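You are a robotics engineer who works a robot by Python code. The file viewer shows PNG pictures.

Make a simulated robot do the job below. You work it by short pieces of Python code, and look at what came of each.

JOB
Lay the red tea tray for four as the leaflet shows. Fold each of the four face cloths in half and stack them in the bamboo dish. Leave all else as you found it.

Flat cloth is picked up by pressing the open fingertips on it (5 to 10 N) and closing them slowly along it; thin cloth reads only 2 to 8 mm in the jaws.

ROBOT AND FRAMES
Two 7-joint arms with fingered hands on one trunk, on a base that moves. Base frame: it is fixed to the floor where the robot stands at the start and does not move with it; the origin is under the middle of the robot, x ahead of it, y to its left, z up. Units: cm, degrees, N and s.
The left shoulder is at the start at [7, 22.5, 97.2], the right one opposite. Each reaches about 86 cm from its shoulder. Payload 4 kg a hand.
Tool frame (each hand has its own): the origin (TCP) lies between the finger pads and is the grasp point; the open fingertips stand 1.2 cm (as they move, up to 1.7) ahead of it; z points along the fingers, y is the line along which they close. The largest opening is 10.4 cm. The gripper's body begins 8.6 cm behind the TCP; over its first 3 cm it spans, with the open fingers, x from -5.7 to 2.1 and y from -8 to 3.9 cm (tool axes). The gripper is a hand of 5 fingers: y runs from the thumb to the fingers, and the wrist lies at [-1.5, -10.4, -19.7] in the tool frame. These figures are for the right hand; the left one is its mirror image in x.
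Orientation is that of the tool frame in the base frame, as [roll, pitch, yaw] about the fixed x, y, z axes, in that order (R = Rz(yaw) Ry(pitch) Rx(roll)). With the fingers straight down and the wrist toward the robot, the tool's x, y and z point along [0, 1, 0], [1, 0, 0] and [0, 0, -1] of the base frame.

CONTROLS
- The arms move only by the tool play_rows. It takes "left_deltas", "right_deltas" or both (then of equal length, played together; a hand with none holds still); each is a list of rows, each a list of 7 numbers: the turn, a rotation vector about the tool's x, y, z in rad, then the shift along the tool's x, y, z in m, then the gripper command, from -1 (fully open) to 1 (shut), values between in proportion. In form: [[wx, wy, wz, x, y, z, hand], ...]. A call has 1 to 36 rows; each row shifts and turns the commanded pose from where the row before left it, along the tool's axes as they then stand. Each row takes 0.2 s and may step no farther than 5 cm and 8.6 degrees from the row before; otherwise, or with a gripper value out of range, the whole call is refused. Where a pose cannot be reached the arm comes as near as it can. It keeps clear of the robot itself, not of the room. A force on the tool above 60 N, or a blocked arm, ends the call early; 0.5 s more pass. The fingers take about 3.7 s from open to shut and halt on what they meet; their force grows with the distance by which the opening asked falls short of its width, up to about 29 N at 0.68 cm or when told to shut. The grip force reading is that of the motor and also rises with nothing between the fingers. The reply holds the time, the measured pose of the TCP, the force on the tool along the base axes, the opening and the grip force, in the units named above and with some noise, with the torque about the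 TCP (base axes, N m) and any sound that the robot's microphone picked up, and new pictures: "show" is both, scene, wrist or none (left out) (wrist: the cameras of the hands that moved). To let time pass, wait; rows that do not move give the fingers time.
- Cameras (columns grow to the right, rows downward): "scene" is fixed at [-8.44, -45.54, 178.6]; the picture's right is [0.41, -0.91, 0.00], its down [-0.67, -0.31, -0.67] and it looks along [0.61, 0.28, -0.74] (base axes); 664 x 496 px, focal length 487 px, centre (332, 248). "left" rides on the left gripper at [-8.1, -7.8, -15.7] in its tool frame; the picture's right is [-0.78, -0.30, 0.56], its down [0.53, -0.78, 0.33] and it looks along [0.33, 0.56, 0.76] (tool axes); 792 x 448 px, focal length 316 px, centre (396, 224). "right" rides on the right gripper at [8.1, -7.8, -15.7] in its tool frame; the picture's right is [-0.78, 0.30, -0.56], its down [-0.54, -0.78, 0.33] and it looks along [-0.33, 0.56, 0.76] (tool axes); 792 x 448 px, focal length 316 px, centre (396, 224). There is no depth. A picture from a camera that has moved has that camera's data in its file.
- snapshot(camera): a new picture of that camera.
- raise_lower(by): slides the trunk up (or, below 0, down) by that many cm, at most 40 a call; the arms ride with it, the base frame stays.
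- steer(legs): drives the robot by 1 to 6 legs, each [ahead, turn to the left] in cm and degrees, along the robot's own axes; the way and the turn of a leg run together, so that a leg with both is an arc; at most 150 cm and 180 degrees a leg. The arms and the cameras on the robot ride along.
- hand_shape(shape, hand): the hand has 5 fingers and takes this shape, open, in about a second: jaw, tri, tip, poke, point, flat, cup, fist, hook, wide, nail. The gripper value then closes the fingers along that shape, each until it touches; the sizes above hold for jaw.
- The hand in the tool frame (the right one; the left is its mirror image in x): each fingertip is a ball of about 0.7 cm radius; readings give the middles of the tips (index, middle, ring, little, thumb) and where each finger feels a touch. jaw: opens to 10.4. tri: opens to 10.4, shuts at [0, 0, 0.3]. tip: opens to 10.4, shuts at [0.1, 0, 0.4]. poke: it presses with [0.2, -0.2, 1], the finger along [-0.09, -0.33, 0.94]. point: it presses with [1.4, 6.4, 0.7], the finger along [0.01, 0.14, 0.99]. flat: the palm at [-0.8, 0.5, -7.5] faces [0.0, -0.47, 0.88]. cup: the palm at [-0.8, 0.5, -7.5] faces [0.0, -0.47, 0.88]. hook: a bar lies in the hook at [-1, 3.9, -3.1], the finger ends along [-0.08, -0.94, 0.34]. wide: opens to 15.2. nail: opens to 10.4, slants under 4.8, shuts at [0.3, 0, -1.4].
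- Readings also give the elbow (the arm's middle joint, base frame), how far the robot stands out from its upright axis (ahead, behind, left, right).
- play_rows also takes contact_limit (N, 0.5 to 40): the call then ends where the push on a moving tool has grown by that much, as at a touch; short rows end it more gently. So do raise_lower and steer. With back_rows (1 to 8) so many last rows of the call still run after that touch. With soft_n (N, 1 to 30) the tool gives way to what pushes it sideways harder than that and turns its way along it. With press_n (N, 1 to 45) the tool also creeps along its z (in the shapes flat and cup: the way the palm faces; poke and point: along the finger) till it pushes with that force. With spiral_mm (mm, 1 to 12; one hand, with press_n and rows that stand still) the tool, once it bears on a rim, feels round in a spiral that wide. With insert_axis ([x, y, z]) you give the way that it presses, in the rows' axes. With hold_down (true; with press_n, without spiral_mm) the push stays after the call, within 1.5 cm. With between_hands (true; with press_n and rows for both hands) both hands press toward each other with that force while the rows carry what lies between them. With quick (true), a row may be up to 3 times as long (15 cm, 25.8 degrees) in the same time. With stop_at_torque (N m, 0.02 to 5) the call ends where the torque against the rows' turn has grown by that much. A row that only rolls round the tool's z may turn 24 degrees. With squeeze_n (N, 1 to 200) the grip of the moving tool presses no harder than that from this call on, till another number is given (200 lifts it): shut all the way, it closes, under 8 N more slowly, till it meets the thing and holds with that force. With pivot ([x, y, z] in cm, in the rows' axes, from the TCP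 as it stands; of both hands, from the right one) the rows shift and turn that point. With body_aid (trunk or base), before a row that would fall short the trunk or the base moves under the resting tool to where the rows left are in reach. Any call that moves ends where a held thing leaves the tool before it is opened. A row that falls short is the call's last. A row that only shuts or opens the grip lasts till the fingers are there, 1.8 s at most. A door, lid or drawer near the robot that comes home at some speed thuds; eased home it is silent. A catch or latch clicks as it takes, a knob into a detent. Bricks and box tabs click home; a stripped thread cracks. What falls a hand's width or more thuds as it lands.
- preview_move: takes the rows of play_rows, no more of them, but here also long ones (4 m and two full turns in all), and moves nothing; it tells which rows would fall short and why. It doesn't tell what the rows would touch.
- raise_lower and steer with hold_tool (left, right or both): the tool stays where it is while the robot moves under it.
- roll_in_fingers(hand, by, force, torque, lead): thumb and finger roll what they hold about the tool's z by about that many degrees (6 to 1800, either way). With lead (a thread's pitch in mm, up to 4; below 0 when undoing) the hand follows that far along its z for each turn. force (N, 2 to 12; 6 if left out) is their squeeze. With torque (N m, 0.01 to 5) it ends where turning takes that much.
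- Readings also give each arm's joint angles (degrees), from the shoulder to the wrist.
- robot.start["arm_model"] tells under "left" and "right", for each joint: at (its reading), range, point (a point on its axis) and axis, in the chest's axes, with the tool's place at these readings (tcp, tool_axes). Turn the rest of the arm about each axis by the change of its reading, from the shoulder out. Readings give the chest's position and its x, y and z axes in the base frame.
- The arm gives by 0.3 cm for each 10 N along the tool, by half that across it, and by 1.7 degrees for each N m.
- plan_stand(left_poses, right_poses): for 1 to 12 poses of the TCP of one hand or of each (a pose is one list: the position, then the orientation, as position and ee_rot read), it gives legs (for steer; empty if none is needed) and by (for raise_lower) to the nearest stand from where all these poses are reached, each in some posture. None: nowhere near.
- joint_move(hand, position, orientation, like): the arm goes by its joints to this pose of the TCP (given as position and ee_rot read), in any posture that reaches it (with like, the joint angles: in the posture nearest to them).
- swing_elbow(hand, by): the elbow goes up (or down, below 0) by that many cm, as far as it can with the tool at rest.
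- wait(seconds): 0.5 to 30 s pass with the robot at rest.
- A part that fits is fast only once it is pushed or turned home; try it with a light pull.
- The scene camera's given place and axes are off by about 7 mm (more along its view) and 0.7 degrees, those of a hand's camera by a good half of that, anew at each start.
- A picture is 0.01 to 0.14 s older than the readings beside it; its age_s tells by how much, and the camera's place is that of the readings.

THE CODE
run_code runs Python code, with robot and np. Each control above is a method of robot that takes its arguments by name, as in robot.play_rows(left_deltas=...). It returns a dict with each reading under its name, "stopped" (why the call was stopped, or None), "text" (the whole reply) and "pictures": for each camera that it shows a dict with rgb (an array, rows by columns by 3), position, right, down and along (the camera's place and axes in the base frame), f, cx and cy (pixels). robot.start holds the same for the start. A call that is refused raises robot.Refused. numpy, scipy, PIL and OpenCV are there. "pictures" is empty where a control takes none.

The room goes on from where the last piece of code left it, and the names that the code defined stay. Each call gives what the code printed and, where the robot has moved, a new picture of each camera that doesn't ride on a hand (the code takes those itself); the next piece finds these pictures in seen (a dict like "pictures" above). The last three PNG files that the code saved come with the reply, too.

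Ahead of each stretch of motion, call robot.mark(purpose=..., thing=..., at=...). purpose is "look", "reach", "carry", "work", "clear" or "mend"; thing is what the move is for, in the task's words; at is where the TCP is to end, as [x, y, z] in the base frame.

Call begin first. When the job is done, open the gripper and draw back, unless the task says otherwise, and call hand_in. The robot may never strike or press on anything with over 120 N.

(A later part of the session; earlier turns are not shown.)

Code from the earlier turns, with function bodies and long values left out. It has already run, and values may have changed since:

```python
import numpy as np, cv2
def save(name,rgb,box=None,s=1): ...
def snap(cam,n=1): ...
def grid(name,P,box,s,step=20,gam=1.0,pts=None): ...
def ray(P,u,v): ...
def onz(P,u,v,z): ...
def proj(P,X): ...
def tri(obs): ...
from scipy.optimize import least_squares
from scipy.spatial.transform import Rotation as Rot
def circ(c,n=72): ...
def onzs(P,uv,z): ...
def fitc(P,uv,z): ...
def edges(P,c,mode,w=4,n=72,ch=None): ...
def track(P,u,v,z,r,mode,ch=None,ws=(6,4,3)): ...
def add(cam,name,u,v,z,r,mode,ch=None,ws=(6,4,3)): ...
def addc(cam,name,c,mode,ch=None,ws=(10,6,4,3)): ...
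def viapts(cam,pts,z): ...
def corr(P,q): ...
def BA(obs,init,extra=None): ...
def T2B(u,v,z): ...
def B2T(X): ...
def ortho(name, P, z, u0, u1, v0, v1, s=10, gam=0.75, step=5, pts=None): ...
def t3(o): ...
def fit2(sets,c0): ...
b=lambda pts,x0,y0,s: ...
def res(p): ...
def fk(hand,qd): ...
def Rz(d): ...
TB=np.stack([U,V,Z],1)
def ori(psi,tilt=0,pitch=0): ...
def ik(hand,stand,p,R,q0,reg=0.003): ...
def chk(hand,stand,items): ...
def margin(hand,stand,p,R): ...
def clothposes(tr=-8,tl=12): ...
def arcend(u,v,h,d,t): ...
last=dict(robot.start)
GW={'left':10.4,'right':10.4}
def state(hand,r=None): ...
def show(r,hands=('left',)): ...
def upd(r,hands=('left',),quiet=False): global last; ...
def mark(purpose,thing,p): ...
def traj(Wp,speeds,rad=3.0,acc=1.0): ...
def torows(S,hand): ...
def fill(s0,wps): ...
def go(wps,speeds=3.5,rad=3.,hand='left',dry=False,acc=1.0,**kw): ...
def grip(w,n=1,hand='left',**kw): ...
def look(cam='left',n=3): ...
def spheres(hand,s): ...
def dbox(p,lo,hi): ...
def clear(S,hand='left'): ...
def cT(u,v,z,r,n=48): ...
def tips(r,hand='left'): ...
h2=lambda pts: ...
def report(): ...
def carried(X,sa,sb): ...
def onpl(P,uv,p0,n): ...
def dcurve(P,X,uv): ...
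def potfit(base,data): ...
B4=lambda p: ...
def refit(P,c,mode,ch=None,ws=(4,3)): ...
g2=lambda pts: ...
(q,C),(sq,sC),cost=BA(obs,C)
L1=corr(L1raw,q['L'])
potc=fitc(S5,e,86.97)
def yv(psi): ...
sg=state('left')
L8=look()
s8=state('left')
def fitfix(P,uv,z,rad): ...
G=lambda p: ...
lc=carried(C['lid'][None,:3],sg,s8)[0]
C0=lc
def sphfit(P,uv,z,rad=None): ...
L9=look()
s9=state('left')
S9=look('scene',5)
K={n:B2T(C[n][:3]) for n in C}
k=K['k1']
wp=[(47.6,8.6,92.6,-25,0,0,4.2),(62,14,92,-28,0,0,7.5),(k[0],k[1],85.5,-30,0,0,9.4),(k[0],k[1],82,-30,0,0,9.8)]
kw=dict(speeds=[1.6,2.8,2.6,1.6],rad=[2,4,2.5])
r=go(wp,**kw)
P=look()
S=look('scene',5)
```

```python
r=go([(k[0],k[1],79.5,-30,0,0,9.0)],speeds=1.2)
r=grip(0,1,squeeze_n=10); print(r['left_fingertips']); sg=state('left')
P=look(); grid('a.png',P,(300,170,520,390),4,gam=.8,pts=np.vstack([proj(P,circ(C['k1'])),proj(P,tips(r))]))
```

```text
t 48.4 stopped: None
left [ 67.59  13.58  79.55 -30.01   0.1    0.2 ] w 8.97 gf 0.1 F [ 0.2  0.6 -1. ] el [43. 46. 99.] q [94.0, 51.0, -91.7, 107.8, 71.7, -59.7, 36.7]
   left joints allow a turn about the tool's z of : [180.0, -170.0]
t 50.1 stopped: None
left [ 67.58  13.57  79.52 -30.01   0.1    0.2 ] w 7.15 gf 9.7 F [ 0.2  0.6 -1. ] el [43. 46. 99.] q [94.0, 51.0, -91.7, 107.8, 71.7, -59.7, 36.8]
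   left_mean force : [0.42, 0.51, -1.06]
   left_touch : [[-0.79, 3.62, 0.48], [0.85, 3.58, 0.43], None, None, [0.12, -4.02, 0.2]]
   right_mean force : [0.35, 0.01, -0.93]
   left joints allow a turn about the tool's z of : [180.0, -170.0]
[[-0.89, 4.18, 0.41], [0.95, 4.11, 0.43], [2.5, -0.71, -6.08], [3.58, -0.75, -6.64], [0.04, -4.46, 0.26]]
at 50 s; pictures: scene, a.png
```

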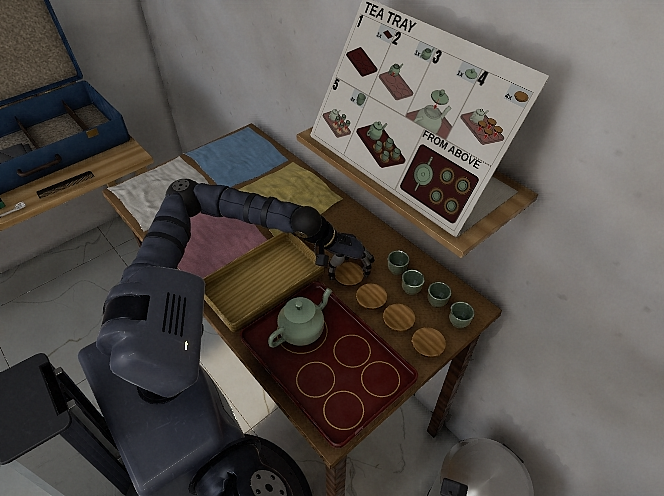

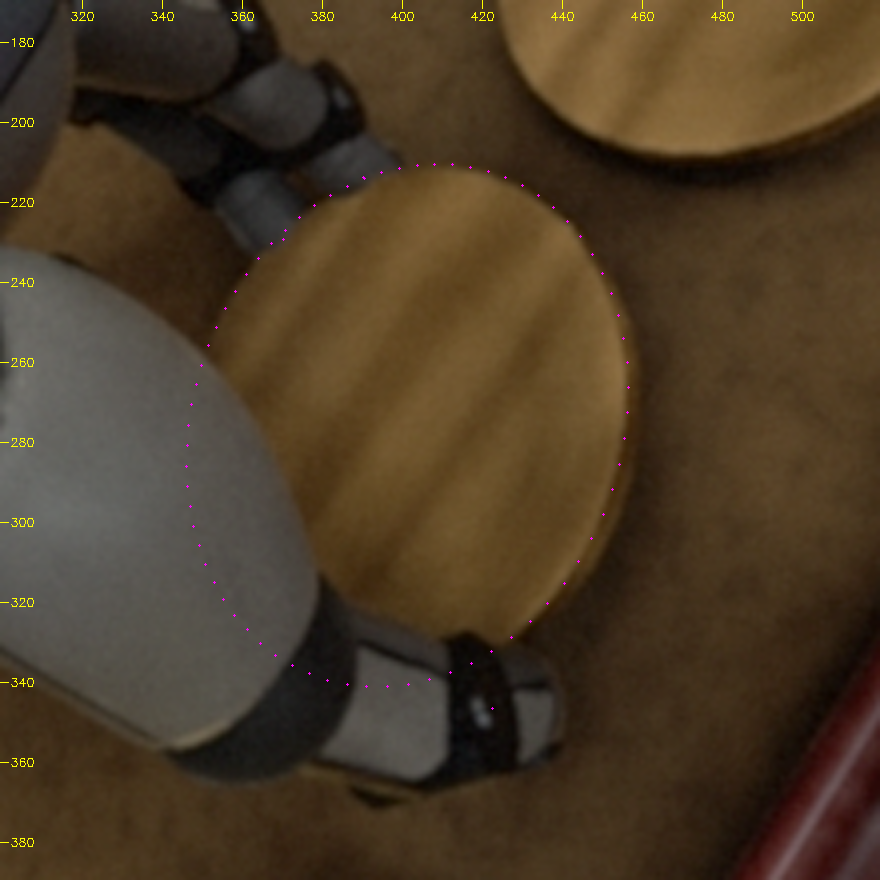

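```python
POT=[((47.5,8.4,83),5.5),((47.5,8.4,87),3.7),((47.5,8.4,89.2),1.1),((56.3,8.7,87.7),1.0),((55,8.7,85.5),1.0),((40,8.7,85.3),1.0),((39,8.7,84),1.0)]
def potclear(S,held=0,hz=.3):
    best=(99,0,'')
    for i,s in enumerate(S):
        R=ori(*s[3:6]); w=(s[6] if s[6]>0 else 2*held)/2+.7
        sp=spheres('left',s)+[(s[:3]+R@np.array(c),r) for c,r in [((0,-w,0),1.0),((0,-w*.6-2.3,-4),1.7),((0,-5,-7),2.),((.9,w,0),1),((3.3,0,-5.5),1.3)]]
        if held: sp+=[(s[:3]+R@np.array([held*np.cos(a),held*np.sin(a),hz]),.3) for a in np.arange(0,6.3,.5)]
        for j,(c,r) in enumerate(sp):
            for pc_,pr_ in POT:
                d=np.linalg.norm(c-pc_)-r-pr_
                if d<best[0]: best=(round(d,1),i,j)
    print('pot clearance',best)
t=K['r3'][:2]+.15*yv(-30)
mark('carry','coaster 1',(*t,80.2))
wp=[(67.5,13.2,83.6),(65.5,-4,83.8),(t[0],t[1],83.6),(t[0],t[1],81.0)]
kw=dict(speeds=[1.8,3.3,3.3,1.4],rad=[2.5,6,2.2])
S=traj(fill(state('left'),wp),kw['speeds'],kw['rad']); clear(S); potclear(S,3.9); print(len(S))
r=go(wp,**kw)
def coasterfit(P,zc,c0):
    c=np.r_[T2B(c0[0],c0[1],zc),3.95]
    return B2T(refit(P,c,'fall',[1,.5,0],(5,3))[:3]).round(2)
P=look(); s=state('left')
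grid('a.png',P,(300,170,520,390),4,gam=.8,pts=np.vstack([proj(P,carried(circ(C['k1']),sg,s)),proj(P,circ(C['r3']))]))
```

```text
shelf clearance 7.8 at row 4 wall 14.6
pot clearance (np.float64(2.4), 14, 25)
19
t 54.1 stopped: None
left [ 42.04  -3.58  81.14 -29.91  -0.3    0.  ] w 7.06 gf 9.9 F [ 0.8  0.  -2.9] el [ 50.  29. 104.] q [102.4, 17.3, -90.7, 139.7, 63.2, -87.9, 99.4]
   left_touch : [[-0.75, 3.54, 0.37], [0.76, 3.67, 0.33], None, None, [0.07, -4.07, 0.28]]
   left joints allow a turn about the tool's z of : [260.0, -80.0]
at 54 s; pictures: scene, a.png
```

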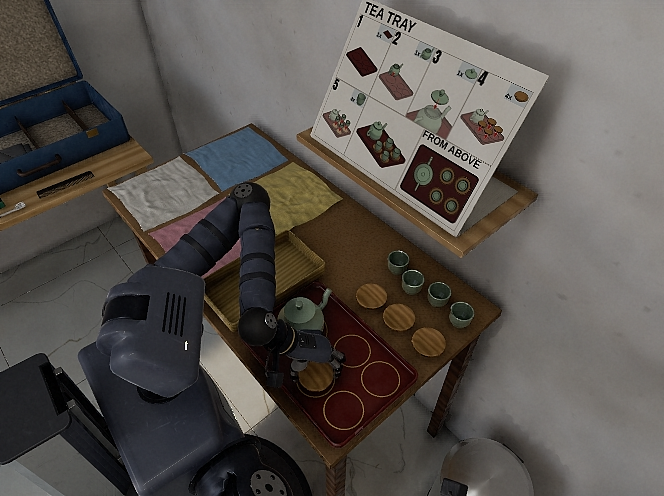

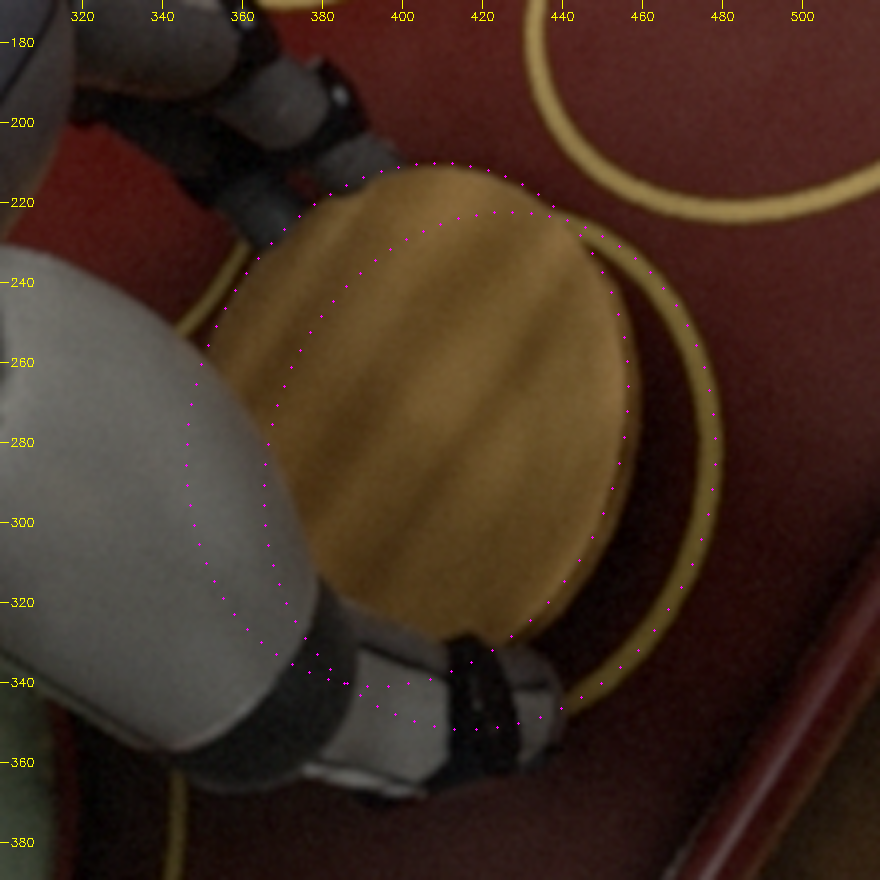

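```python
t=K['r3'][:2]+.07*yv(-30)
r=go([(t[0],t[1],80.6,-30,0,0),(t[0],t[1],79.6)],speeds=[.45,.3],rad=.2,contact_limit=5)
```

```text
t 55.8 stopped: stopped in row 5 (left hand): the force on the tool changed by as much as was asked; the commanded pose now lies on the row's line, as far along as the tool got
left [ 42.06  -3.43  79.83 -29.91   0.2    0.  ] w 3.75 gf 10.7 F [ 0.7 -0.4 -2.5] el [ 51.  29. 104.] q [101.0, 16.8, -92.8, 140.1, 60.5, -88.1, 100.1]
   left joints allow a turn about the tool's z of : [260.0, -80.0]
   stopped in row 5 (left hand) : the force on the tool changed by as much as was asked; the commanded pose now lies on the row's line, as far along as the tool got
at 56 s; pictures: scene
```

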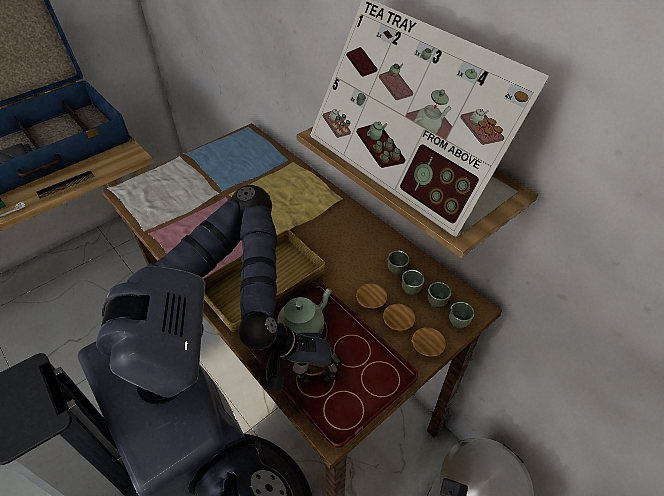

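```python
print(last['text'])
P=look(); S=look('scene',5)
grid('a.png',P,(260,140,560,420),3.5,gam=.7,pts=np.vstack([proj(P,circ(C['r3'])),proj(P,tips(last))]))
grid('b.png',S,(270,330,360,420),9,step=10,gam=.7)
```

```text
time: 55.8
left_position: [36.82, -20.62, 79.83]
left_ee_rot: [-180.0, -0.2, 35.5]
left_force: [0.5, -0.7, -2.5]
left_wrist_torque: [-0.16, 0.02, 0.09]
left_width: 3.75
left_grasp_force: 10.7
left_shape: tri
left_fingertips: [[-0.82, 2.23, 0.24], [0.86, 2.24, 0.21], [2.52, -0.51, -6.52], [3.68, -0.62, -7.15], [-0.12, -1.97, 0.1]]
left_joint angles: [101.0, 16.8, -92.8, 140.1, 60.5, -88.1, 100.1]
left_elbow: [58.0, 5.1, 103.5]
right_position: [18.36, -62.93, 95.18]
right_ee_rot: [-179.9, -0.3, 60.9]
right_force: [0.7, 0.1, -1.0]
right_wrist_torque: [0.11, -0.2, -0.1]
right_width: 10.37
right_grasp_force: 0.0
right_shape: jaw
right_fingertips: [[0.57, 5.73, 0.28], [-1.09, 5.89, 0.42], [-2.8, 5.82, 0.04], [-4.32, 5.67, -1.85], [-0.01, -5.92, 0.21]]
right_joint angles: [47.5, 122.2, -33.0, 114.4, 114.1, -60.7, 5.8]
right_elbow: [-18.7, -45.1, 110.0]
left joints allow a turn about the tool's z of: [260.0, -80.0]
trunk travel left (down, up): [-47.0, 47.0]
robot x, y, heading: [9.64, -2.58, -29.1]
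stands out: [46.0, 27.0, 37.0, 58.0]
chest position: [9.62, -2.54, 97.45]
chest axes: [[0.8746, -0.4848, -0.0001], [0.4848, 0.8746, 0.0002], [0.0, -0.0002, 1.0]]
stopped in row 5 (left hand): the force on the tool changed by as much as was asked; the commanded pose now lies on the row's line, as far along as the tool got
at 56 s; pictures: a.png, b.png
```

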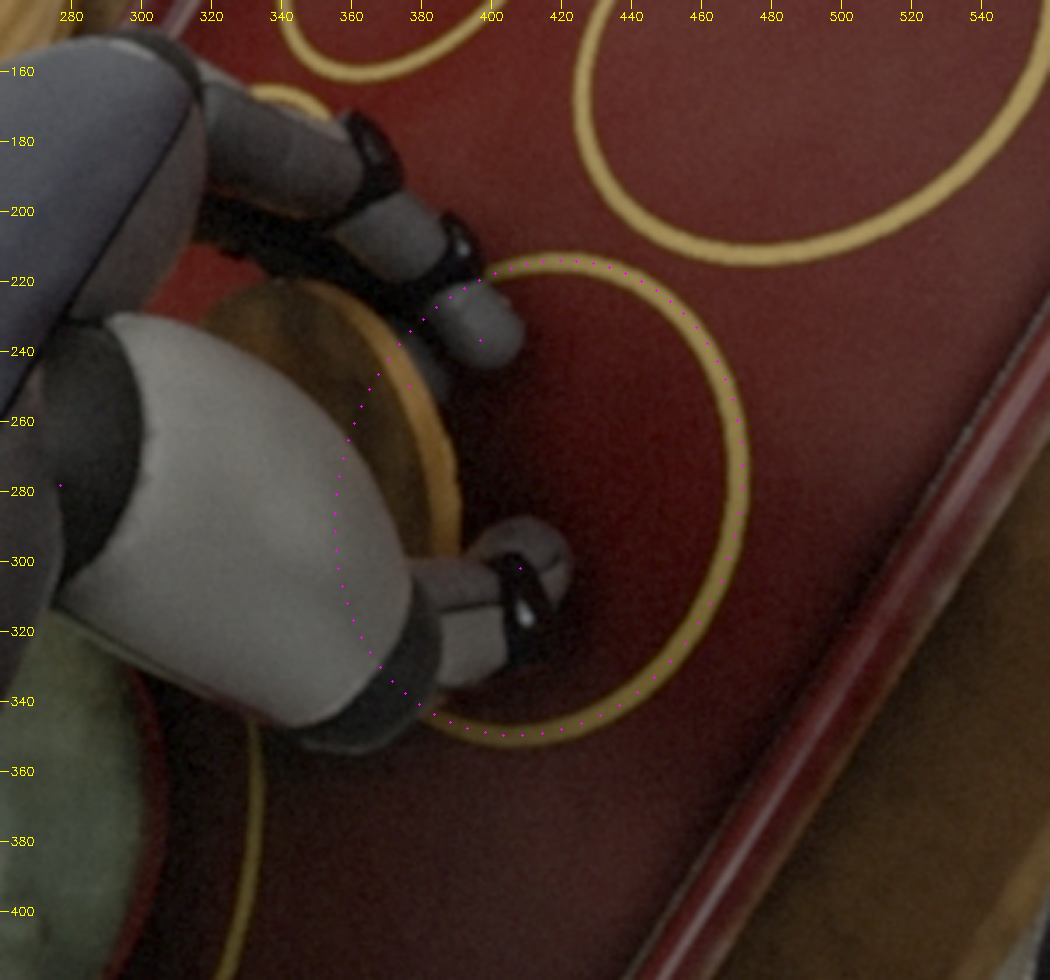

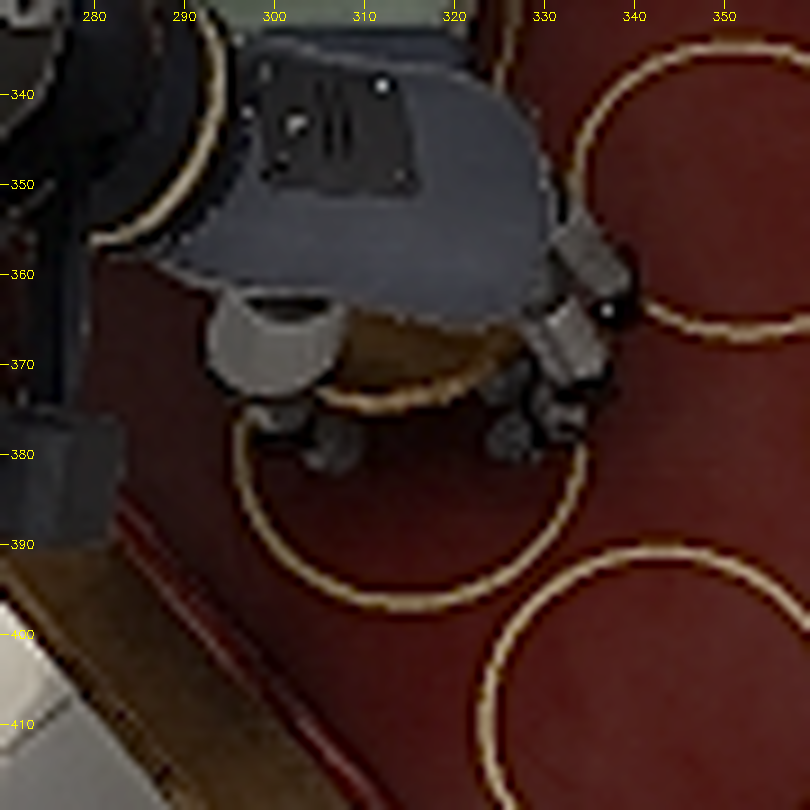

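```python
eH=b([(205,325),(235,292),(280,279),(320,290),(360,330),(400,400),(422,470),(435,545)],260,140,3.5)
eH2=b([(385,335),(430,400),(455,470),(461,540)],260,140,3.5)
eSc=b([(325,387),(380,396),(440,386),(490,358),(520,330)],270,330,9)
s=state('left'); Rh=ori(*s[3:6]); tt=np.linspace(0,2*np.pi,1500)
def disc(x,dz=0,rad=3.92):
    Rd=Rot.from_rotvec([x[3],x[4],0]).as_matrix()
    X=np.stack([rad*np.cos(tt),rad*np.sin(tt),dz+0*tt],1)@Rd.T+x[:3]
    return (X@Rh.T+s[:3])@TB.T
best=[]
for a0 in (-.3,0,.3):
  for b0 in (-.4,0,.4):
    so=least_squares(lambda x:np.r_[dcurve(P,disc(x),eH),dcurve(S,disc(x),eSc)*2],[1.5,0,-3.5,a0,b0],diff_step=1e-2,x_scale=[1,1,1,.2,.2]); best.append((round(so.cost,1),*so.x[:3].round(2),*np.degrees(so.x[3:]).round(0)))
best.sort(); print(np.array(best))
x=np.r_[best[0][1:4],np.radians(best[0][4:])]
print([ (dz,dcurve(P,disc(x,dz),eH2).round(1)) for dz in (.4,.6,.8)])
grid('a.png',P,(260,140,560,420),3.5,gam=.7,pts=proj(P,disc(x)[::20])); grid('b.png',S,(270,330,360,420),9,step=10,gam=.7,pts=proj(S,disc(x)[::20]))
```

```text
[[  2.8    3.05   0.65  -1.29 -12.   -22.  ]
 [  2.8    3.05   0.67  -1.25 -13.   -23.  ]
 [  2.9    3.01   0.56  -1.4  -12.   -22.  ]
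 [  2.9    3.02   0.59  -1.36 -12.   -22.  ]
 [  2.9    3.02   0.59  -1.36 -12.   -22.  ]
 [  2.9    3.04   0.61  -1.33 -12.   -22.  ]
 [  2.9    3.04   0.62  -1.32 -12.   -22.  ]
 [  3.     3.01   0.54  -1.42 -12.   -21.  ]
 [  3.1    2.98   0.49  -1.49 -11.   -21.  ]]
[(0.4, array([0.9, 1.4, 2.6, 2.1])), (0.6, array([3.3, 1.4, 0.3, 0.7])), (0.8, array([5.5, 4.1, 3.1, 3.4]))]
at 56 s; pictures: a.png, b.png
```

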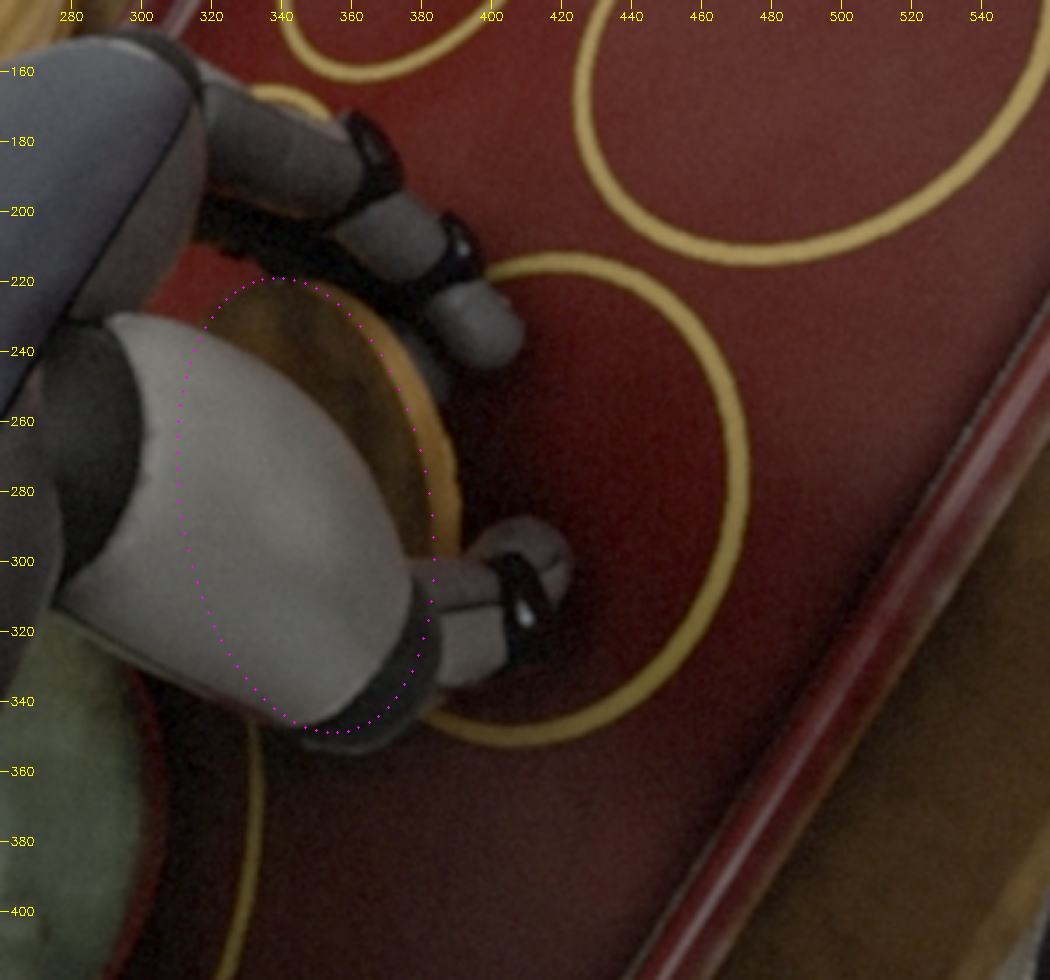

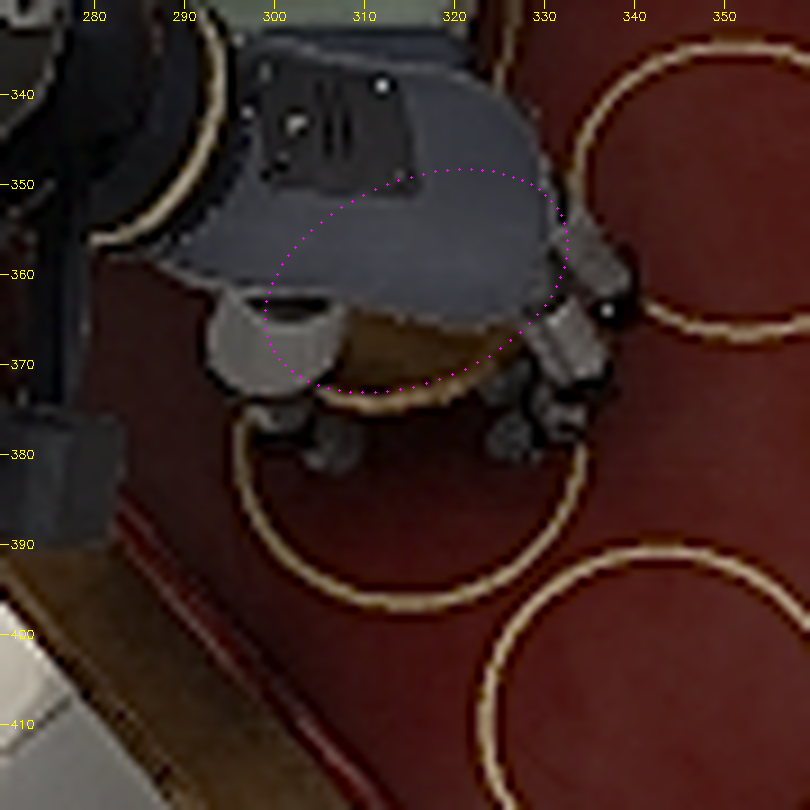

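```python
mark('mend','coaster 1',state('left'))
ws=np.r_[np.arange(4.1,7.6,.35),np.arange(8,10.5,.5),10.3]
r=upd(robot.play_rows(left_deltas=[[0,0,0,0,0,0,float(1-2*w/10.4)] for w in ws])); GW['left']=10.3
P=look(); S=look('scene',5)
grid('a.png',P,(260,140,560,420),3.5,gam=.7,pts=np.vstack([proj(P,circ(C['r3'])),proj(P,tips(last))]))
grid('b.png',S,(270,330,360,420),9,step=10,gam=.7)
```

```text
t 61.6 stopped: None
left [ 42.06  -3.44  79.87 -29.91   0.2   -0.1 ] w 9.89 gf 0.0 F [ 0.6 -0.4 -1.9] el [ 51.  29. 104.] q [101.1, 16.8, -92.7, 140.1, 60.5, -88.2, 100.1]
   left_mean force : [0.34, -0.46, -1.47]
   left_touch : [None, [1.15, 6.11, 1.2], None, None, None]
   right_mean force : [0.67, 0.06, -1.08]
   left joints allow a turn about the tool's z of : [260.0, -80.0]
at 62 s; pictures: scene, a.png, b.png
```

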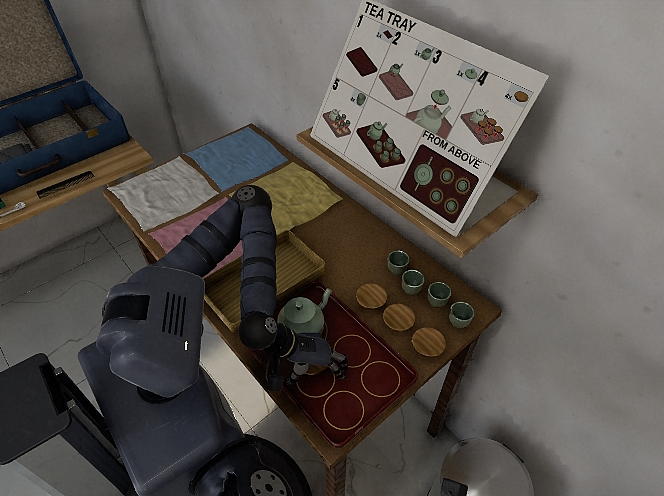

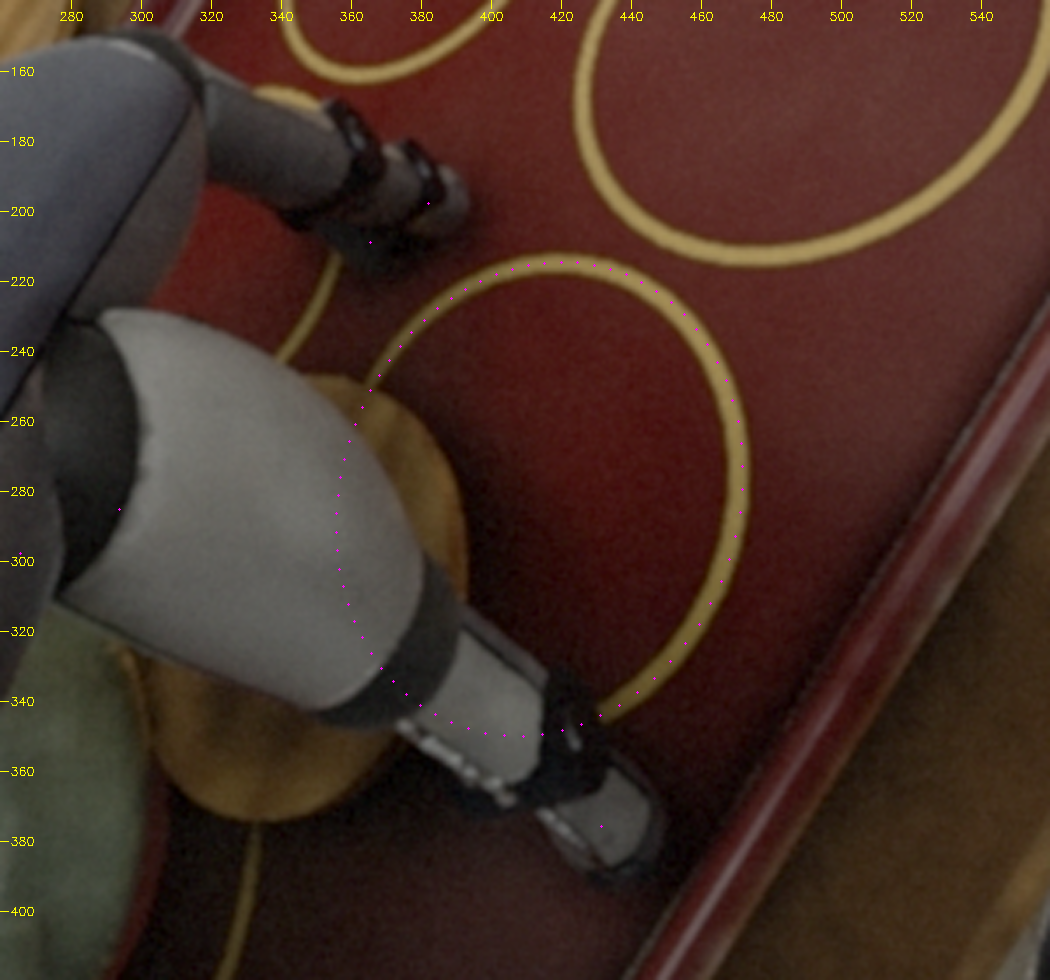

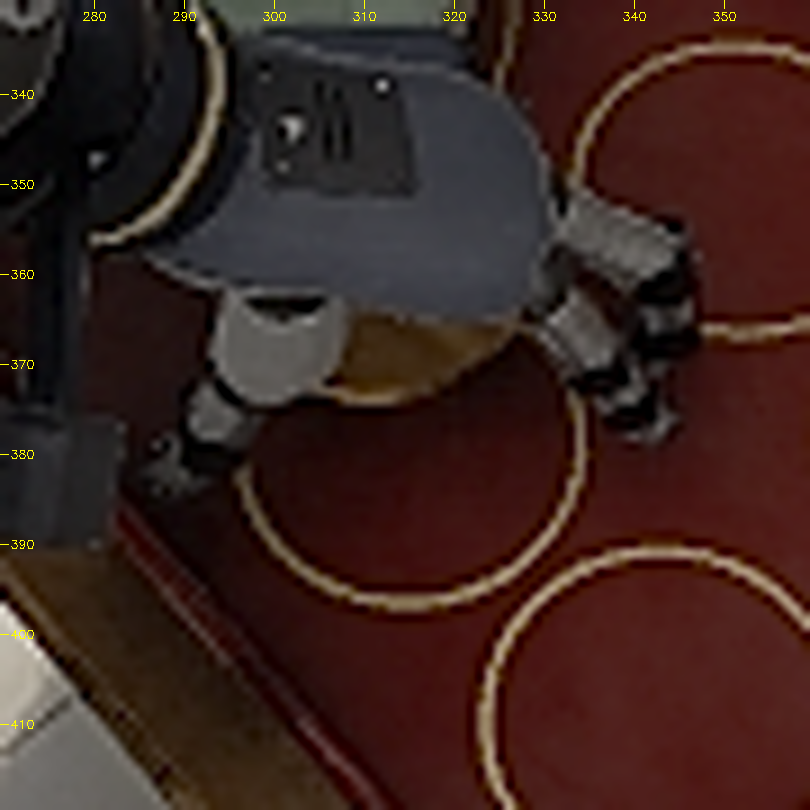

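```python
eH=b([(320,374),(370,385),(420,425),(452,490),(463,560),(385,745),(330,798),(260,821),(200,805),(160,750)],260,140,3.5)
eSc=b([(325,392),(370,398),(420,392),(470,365),(512,333)],270,330,9)
s=state('left'); Rh=ori(*s[3:6])
so=least_squares(lambda x:np.r_[dcurve(P,disc(x),eH),dcurve(S,disc(x),eSc)*2],[3.5,-1,-.3,0.01,0.01],diff_step=1e-2,x_scale=[1,1,1,.2,.2]); print(so.cost,so.x[:3].round(2),np.degrees(so.x[3:]).round(0),(s[:3]+Rh@so.x[:3]).round(2))
c=fitc(P,eH,80.15); kc=B2T(c[:3]); print(kc.round(2),c[3].round(2))
for psi in (-10,-15,-20,-30):
    print(psi,end=' '); potclear([np.r_[kc[0],kc[1],80.15,psi,0,0,9.4]])
for psi,tl in ((-15,-10),(-15,10)):
    print(psi,tl,end=' '); potclear([np.r_[kc[0],kc[1],80.15,psi,tl,0,9.4]])
print(last['left_fingertips'])
```

```text
4.741870651718042 [ 4.3  -0.1  -0.34] [ 3. -0.] [44.11  0.34 80.22]
[44.19  0.38 80.15] 3.93
-10 pot clearance (np.float64(-1.8), 0, 7)
-15 pot clearance (np.float64(-1.3), 0, 7)
-20 pot clearance (np.float64(-0.8), 0, 12)
-30 pot clearance (np.float64(-0.8), 0, 12)
-15 -10 pot clearance (np.float64(-2.5), 0, 4)
-15 10 pot clearance (np.float64(-0.4), 0, 7)
[[-0.8, 5.66, 0.26], [0.81, 5.9, 0.43], [2.44, -0.73, -5.66], [3.75, -0.82, -6.25], [0.04, -5.92, 0.1]]
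at 62 s; pictures: none, as the robot has not moved
```

```python
xh=lambda psi: np.array([-np.sin(np.radians(psi)),np.cos(np.radians(psi))])
p=kc[:2]-1.7*xh(-28)-.4*yv(-28)
mark('mend','coaster 1',(*p,81.2))
s=state('left')
wp=[(s[0],s[1],82.2,-29,0,0,8.8),(p[0],p[1],82.6,-28,0,0,3.6),(p[0],p[1],81.6,-28,0,0,2.0)]
S_=traj(fill(state('left'),wp),[.9,.3,.35],[.8,.6]); potclear(S_); print(len(S_))
r=go(wp,speeds=[.9,.3,.35],rad=[.8,.6]); print(r['left_fingertips'])
P=look(); S=look('scene',5)
grid('a.png',P,(260,140,560,420),3.5,gam=.7,pts=np.vstack([proj(P,circ(c)),proj(P,tips(last))]))
grid('b.png',S,(260,290,360,410),8,step=10,gam=.7)
```

```text
pot clearance (np.float64(1.4), 14, 12)
15
t 64.9 stopped: None
left [ 43.09  -0.99  81.59 -28.11  -0.1   -0.  ] w 2.07 gf 0.0 F [-0.3  0.3 -0.4] el [ 50.  32. 104.] q [102.1, 23.1, -89.7, 142.0, 64.0, -88.2, 97.2]
   left joints allow a turn about the tool's z of : [260.0, -80.0]
[[-0.91, 1.6, 0.33], [0.97, 1.61, 0.41], [2.53, -0.71, -5.48], [3.67, -0.81, -6.17], [-0.01, -1.77, 0.28]]
at 65 s; pictures: scene, a.png, b.png
```

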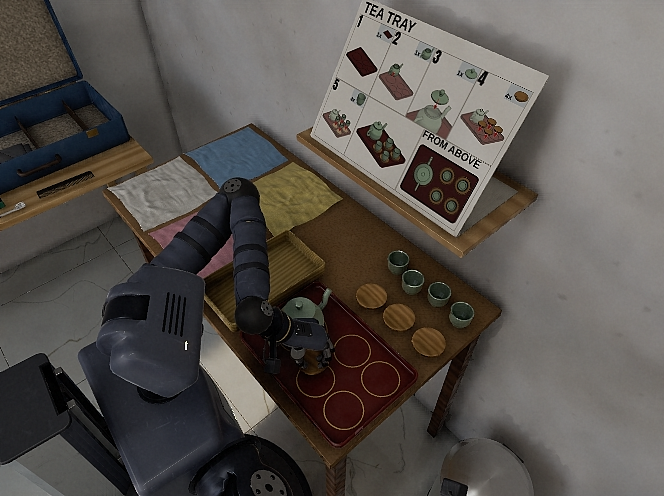

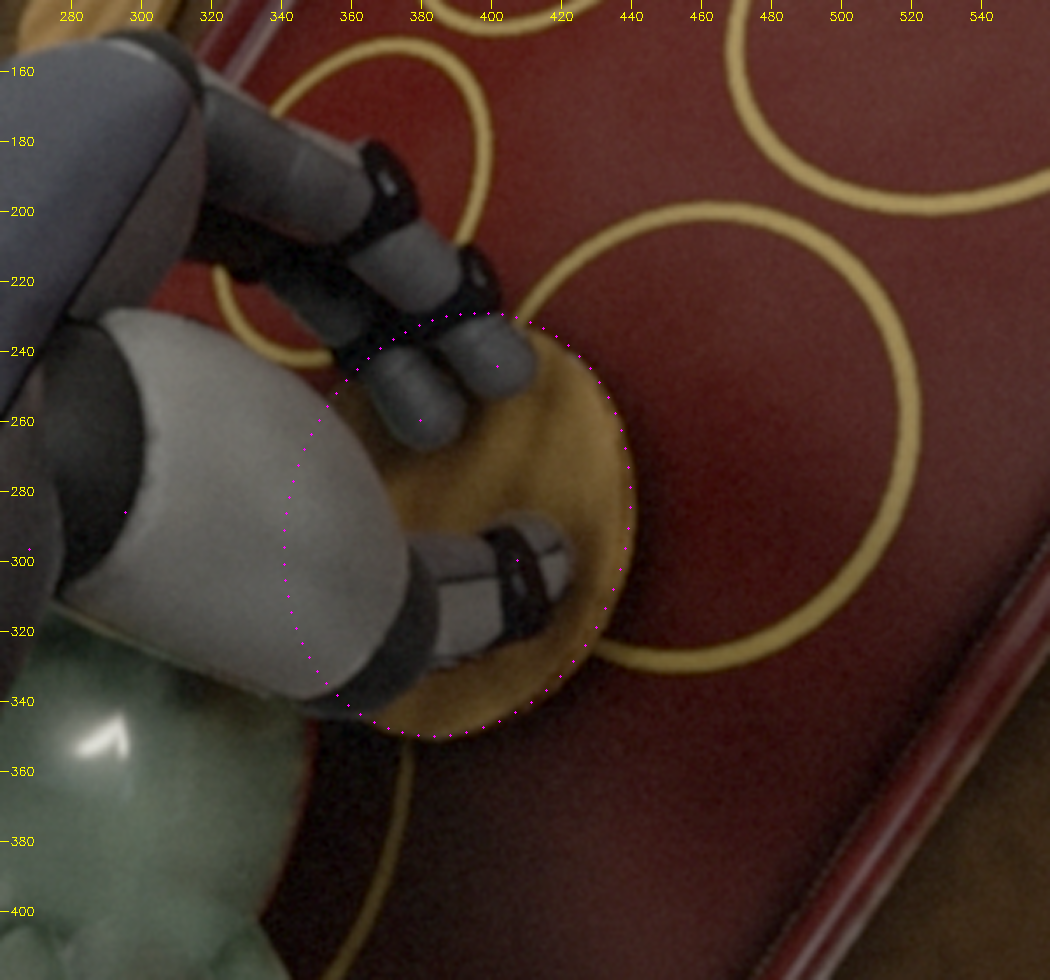

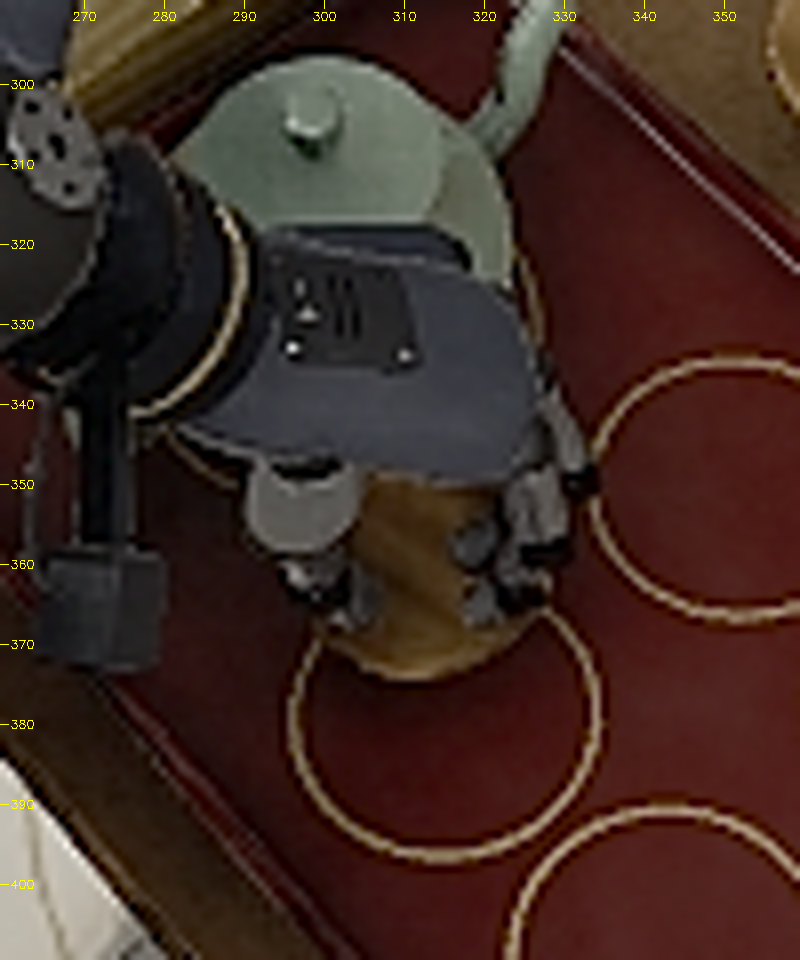

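```python
p=kc[:2]-1.1*xh(-28)-.1*yv(-28)
r=go([(p[0],p[1],81.25,-28,0,0,1.3)],speeds=.3)
r=grip(1.3,4,press_n=3); print(r['left_fingertips'])
P=look(); grid('a.png',P,(260,140,560,420),3.5,gam=.7,pts=np.vstack([proj(P,circ(c)),proj(P,tips(last))]))
```

```text
t 66.0 stopped: None
left [ 43.55  -0.56  81.2  -28.21  -0.1   -0.  ] w 1.38 gf 0.1 F [-1.   0.5 -0.2] el [ 50.  33. 104.] q [101.5, 24.4, -90.4, 142.2, 62.9, -87.5, 96.2]
   left joints allow a turn about the tool's z of : [260.0, -80.0]
t 67.2 stopped: None
left [ 43.5   -0.51  80.9  -28.11  -0.1   -0.  ] w 1.4 gf 0.0 F [-0.3  0.5  1.3] el [ 50.  33. 103.] q [101.1, 24.4, -90.9, 142.4, 62.2, -87.6, 96.5]
   left_mean force : [-0.29, 0.7, 0.61]
   left_touch : [[-1.33, 1.3, 1.16], None, None, None, None]
   right_mean force : [0.57, 0.08, -1.03]
   left joints allow a turn about the tool's z of : [260.0, -80.0]
[[-0.94, 1.37, 0.43], [0.94, 1.26, 0.38], [2.53, -0.71, -5.48], [3.62, -0.76, -6.25], [-0.05, -1.41, 0.25]]
at 67 s; pictures: scene, a.png
```

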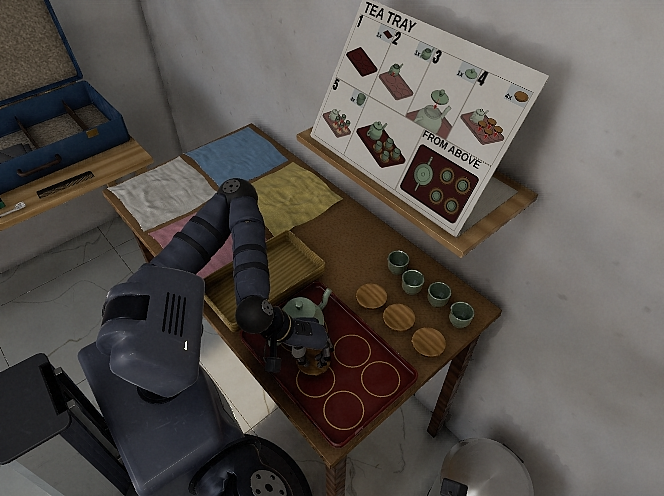

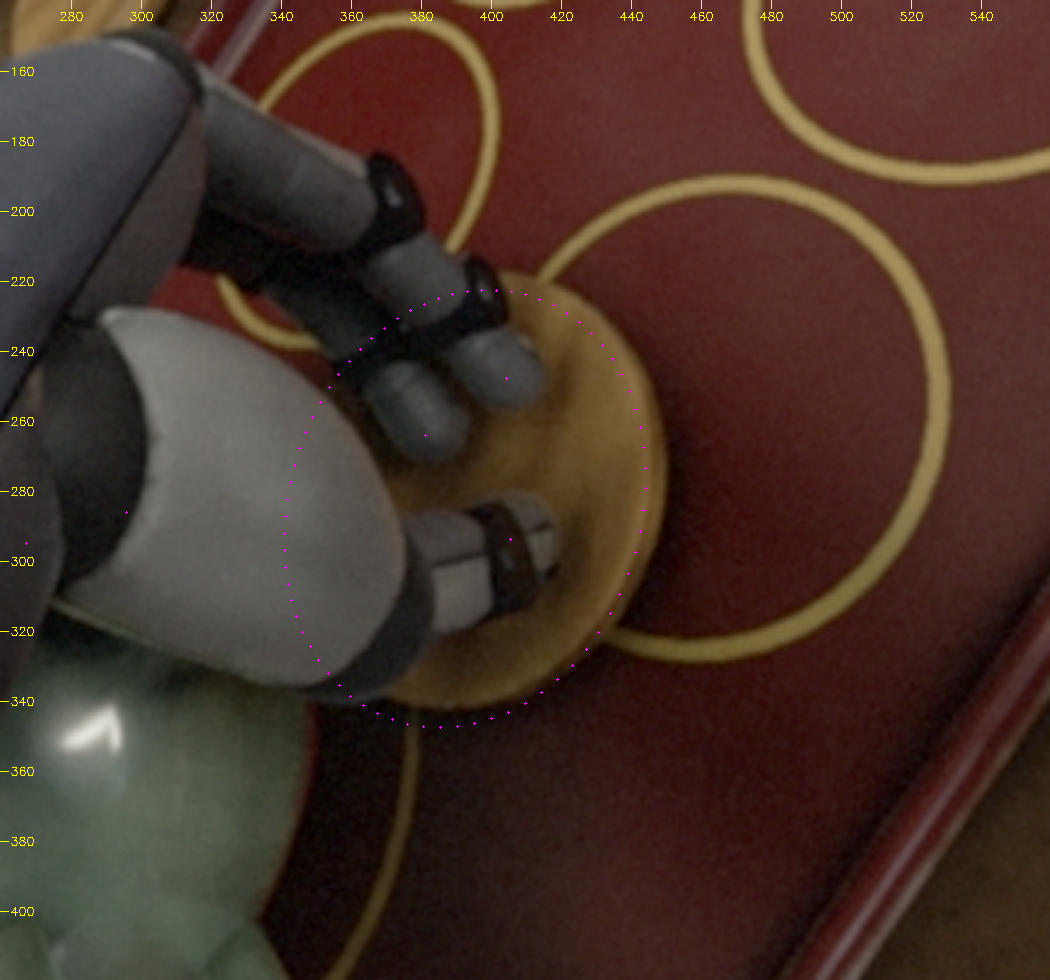

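```python
eH=b([(510,270),(570,290),(625,350),(655,440),(650,540),(600,635),(520,695),(450,709),(400,700)],260,140,3.5)
c=fitc(P,eH,80.15); kc=B2T(c[:3]); print(kc.round(2),c[3].round(2))
s=state('left'); d=K['r3'][:2]-kc[:2]; print(d)
r=go([(s[0]+d[0],s[1]+d[1])],speeds=.45,press_n=2.5)
P=look(); S=look('scene',5)
grid('a.png',P,(260,140,560,420),3.5,gam=.7,pts=np.vstack([proj(P,circ(np.r_[C['r3'][:2],80.15,3.93])),proj(P,tips(last))]))
grid('b.png',S,(260,290,360,410),8,step=10,gam=.7,pts=proj(S,circ(np.r_[C['r3'][:2],80.15,3.93])))
```

```text
[44.17  0.01 80.15] 3.95
[-2.21884676 -3.45628467]
t 69.8 stopped: None
left [ 41.38  -3.98  80.77 -28.11  -0.1   -0.1 ] w 1.31 gf 0.0 F [0.4 1.5 3.7] el [ 51.  28. 104.] q [100.9, 14.6, -90.2, 139.7, 62.5, -91.3, 102.6]
   left_touch : [[-1.36, 1.25, 1.28], None, None, None, [-0.42, -1.78, 1.17]]
   left joints allow a turn about the tool's z of : [260.0, -90.0]
at 70 s; pictures: scene, a.png, b.png
```

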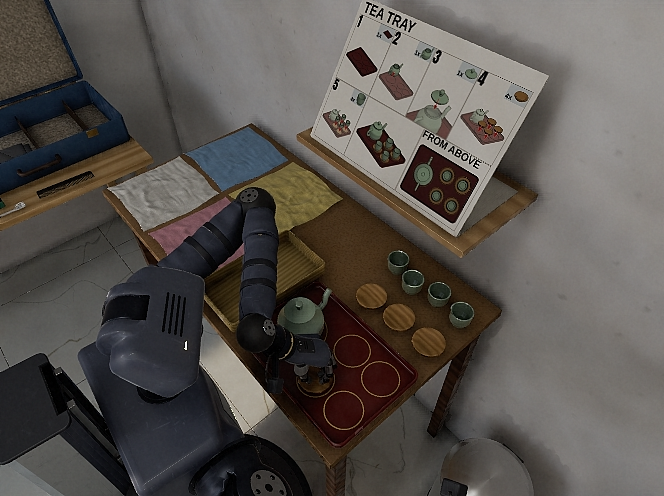

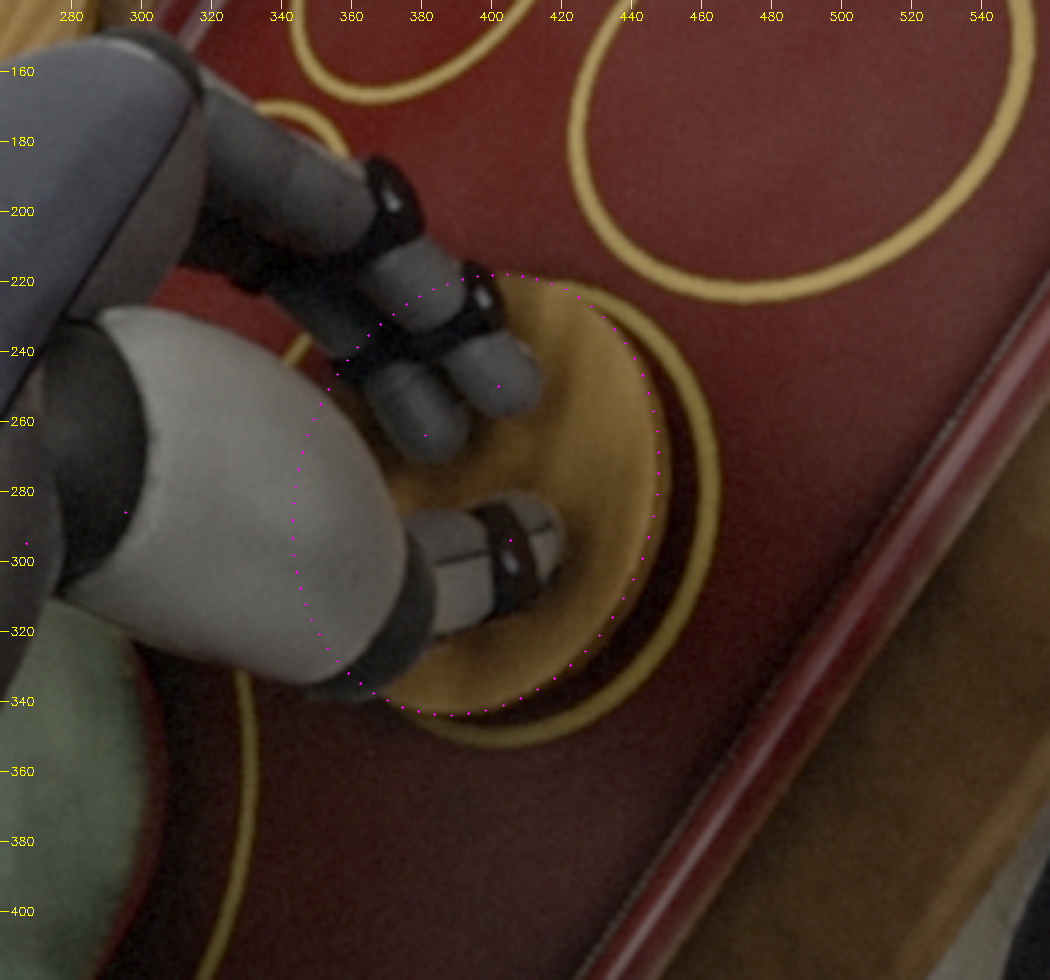

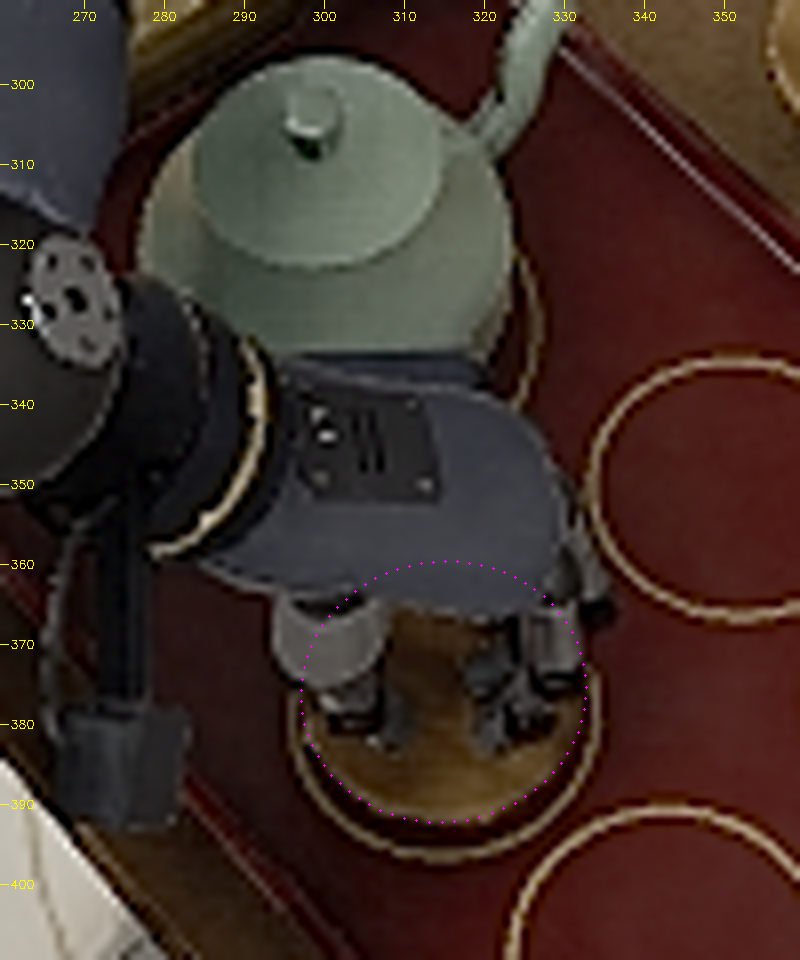

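```python
def run(wp,held=0,check=True,**kw):
    S_=traj(fill(state('left'),wp),kw.get('speeds',3.5),kw.get('rad',3.),kw.get('acc',1.))
    if check: clear(S_); potclear(S_,held)
    return go(wp,**kw)
k=K['k2']; s=state('left')
mark('reach','coaster 2',(k[0],k[1],79.5))
wp=[(s[0]+.2,s[1],84,-30,0,0,2.5),(63,-3,84.5,-30,0,0,7),(k[0],k[1],83.8,-30,0,0,9.0),(k[0],k[1],79.5,-30,0,0,9.1)]
r=run(wp,speeds=[1.6,3,2.2,1.3],rad=[2,5,2])
P=look(); grid('a.png',P,(300,170,520,390),3,gam=.8,pts=np.vstack([proj(P,circ(C['k2'])),proj(P,tips(r))]))
```

```text
shelf clearance 8.2 at row 14 wall 15.2
pot clearance (np.float64(3.4), 18, 2)
t 73.7 stopped: None
left [ 66.97   4.55  79.32 -29.91   0.     0.2 ] w 9.11 gf 0.0 F [ 1.2 -0.4 -1. ] el [47. 40. 99.] q [93.3, 37.4, -91.2, 105.0, 66.2, -63.7, 48.3]
   left joints allow a turn about the tool's z of : [180.0, -160.0]
at 74 s; pictures: scene, a.png
```

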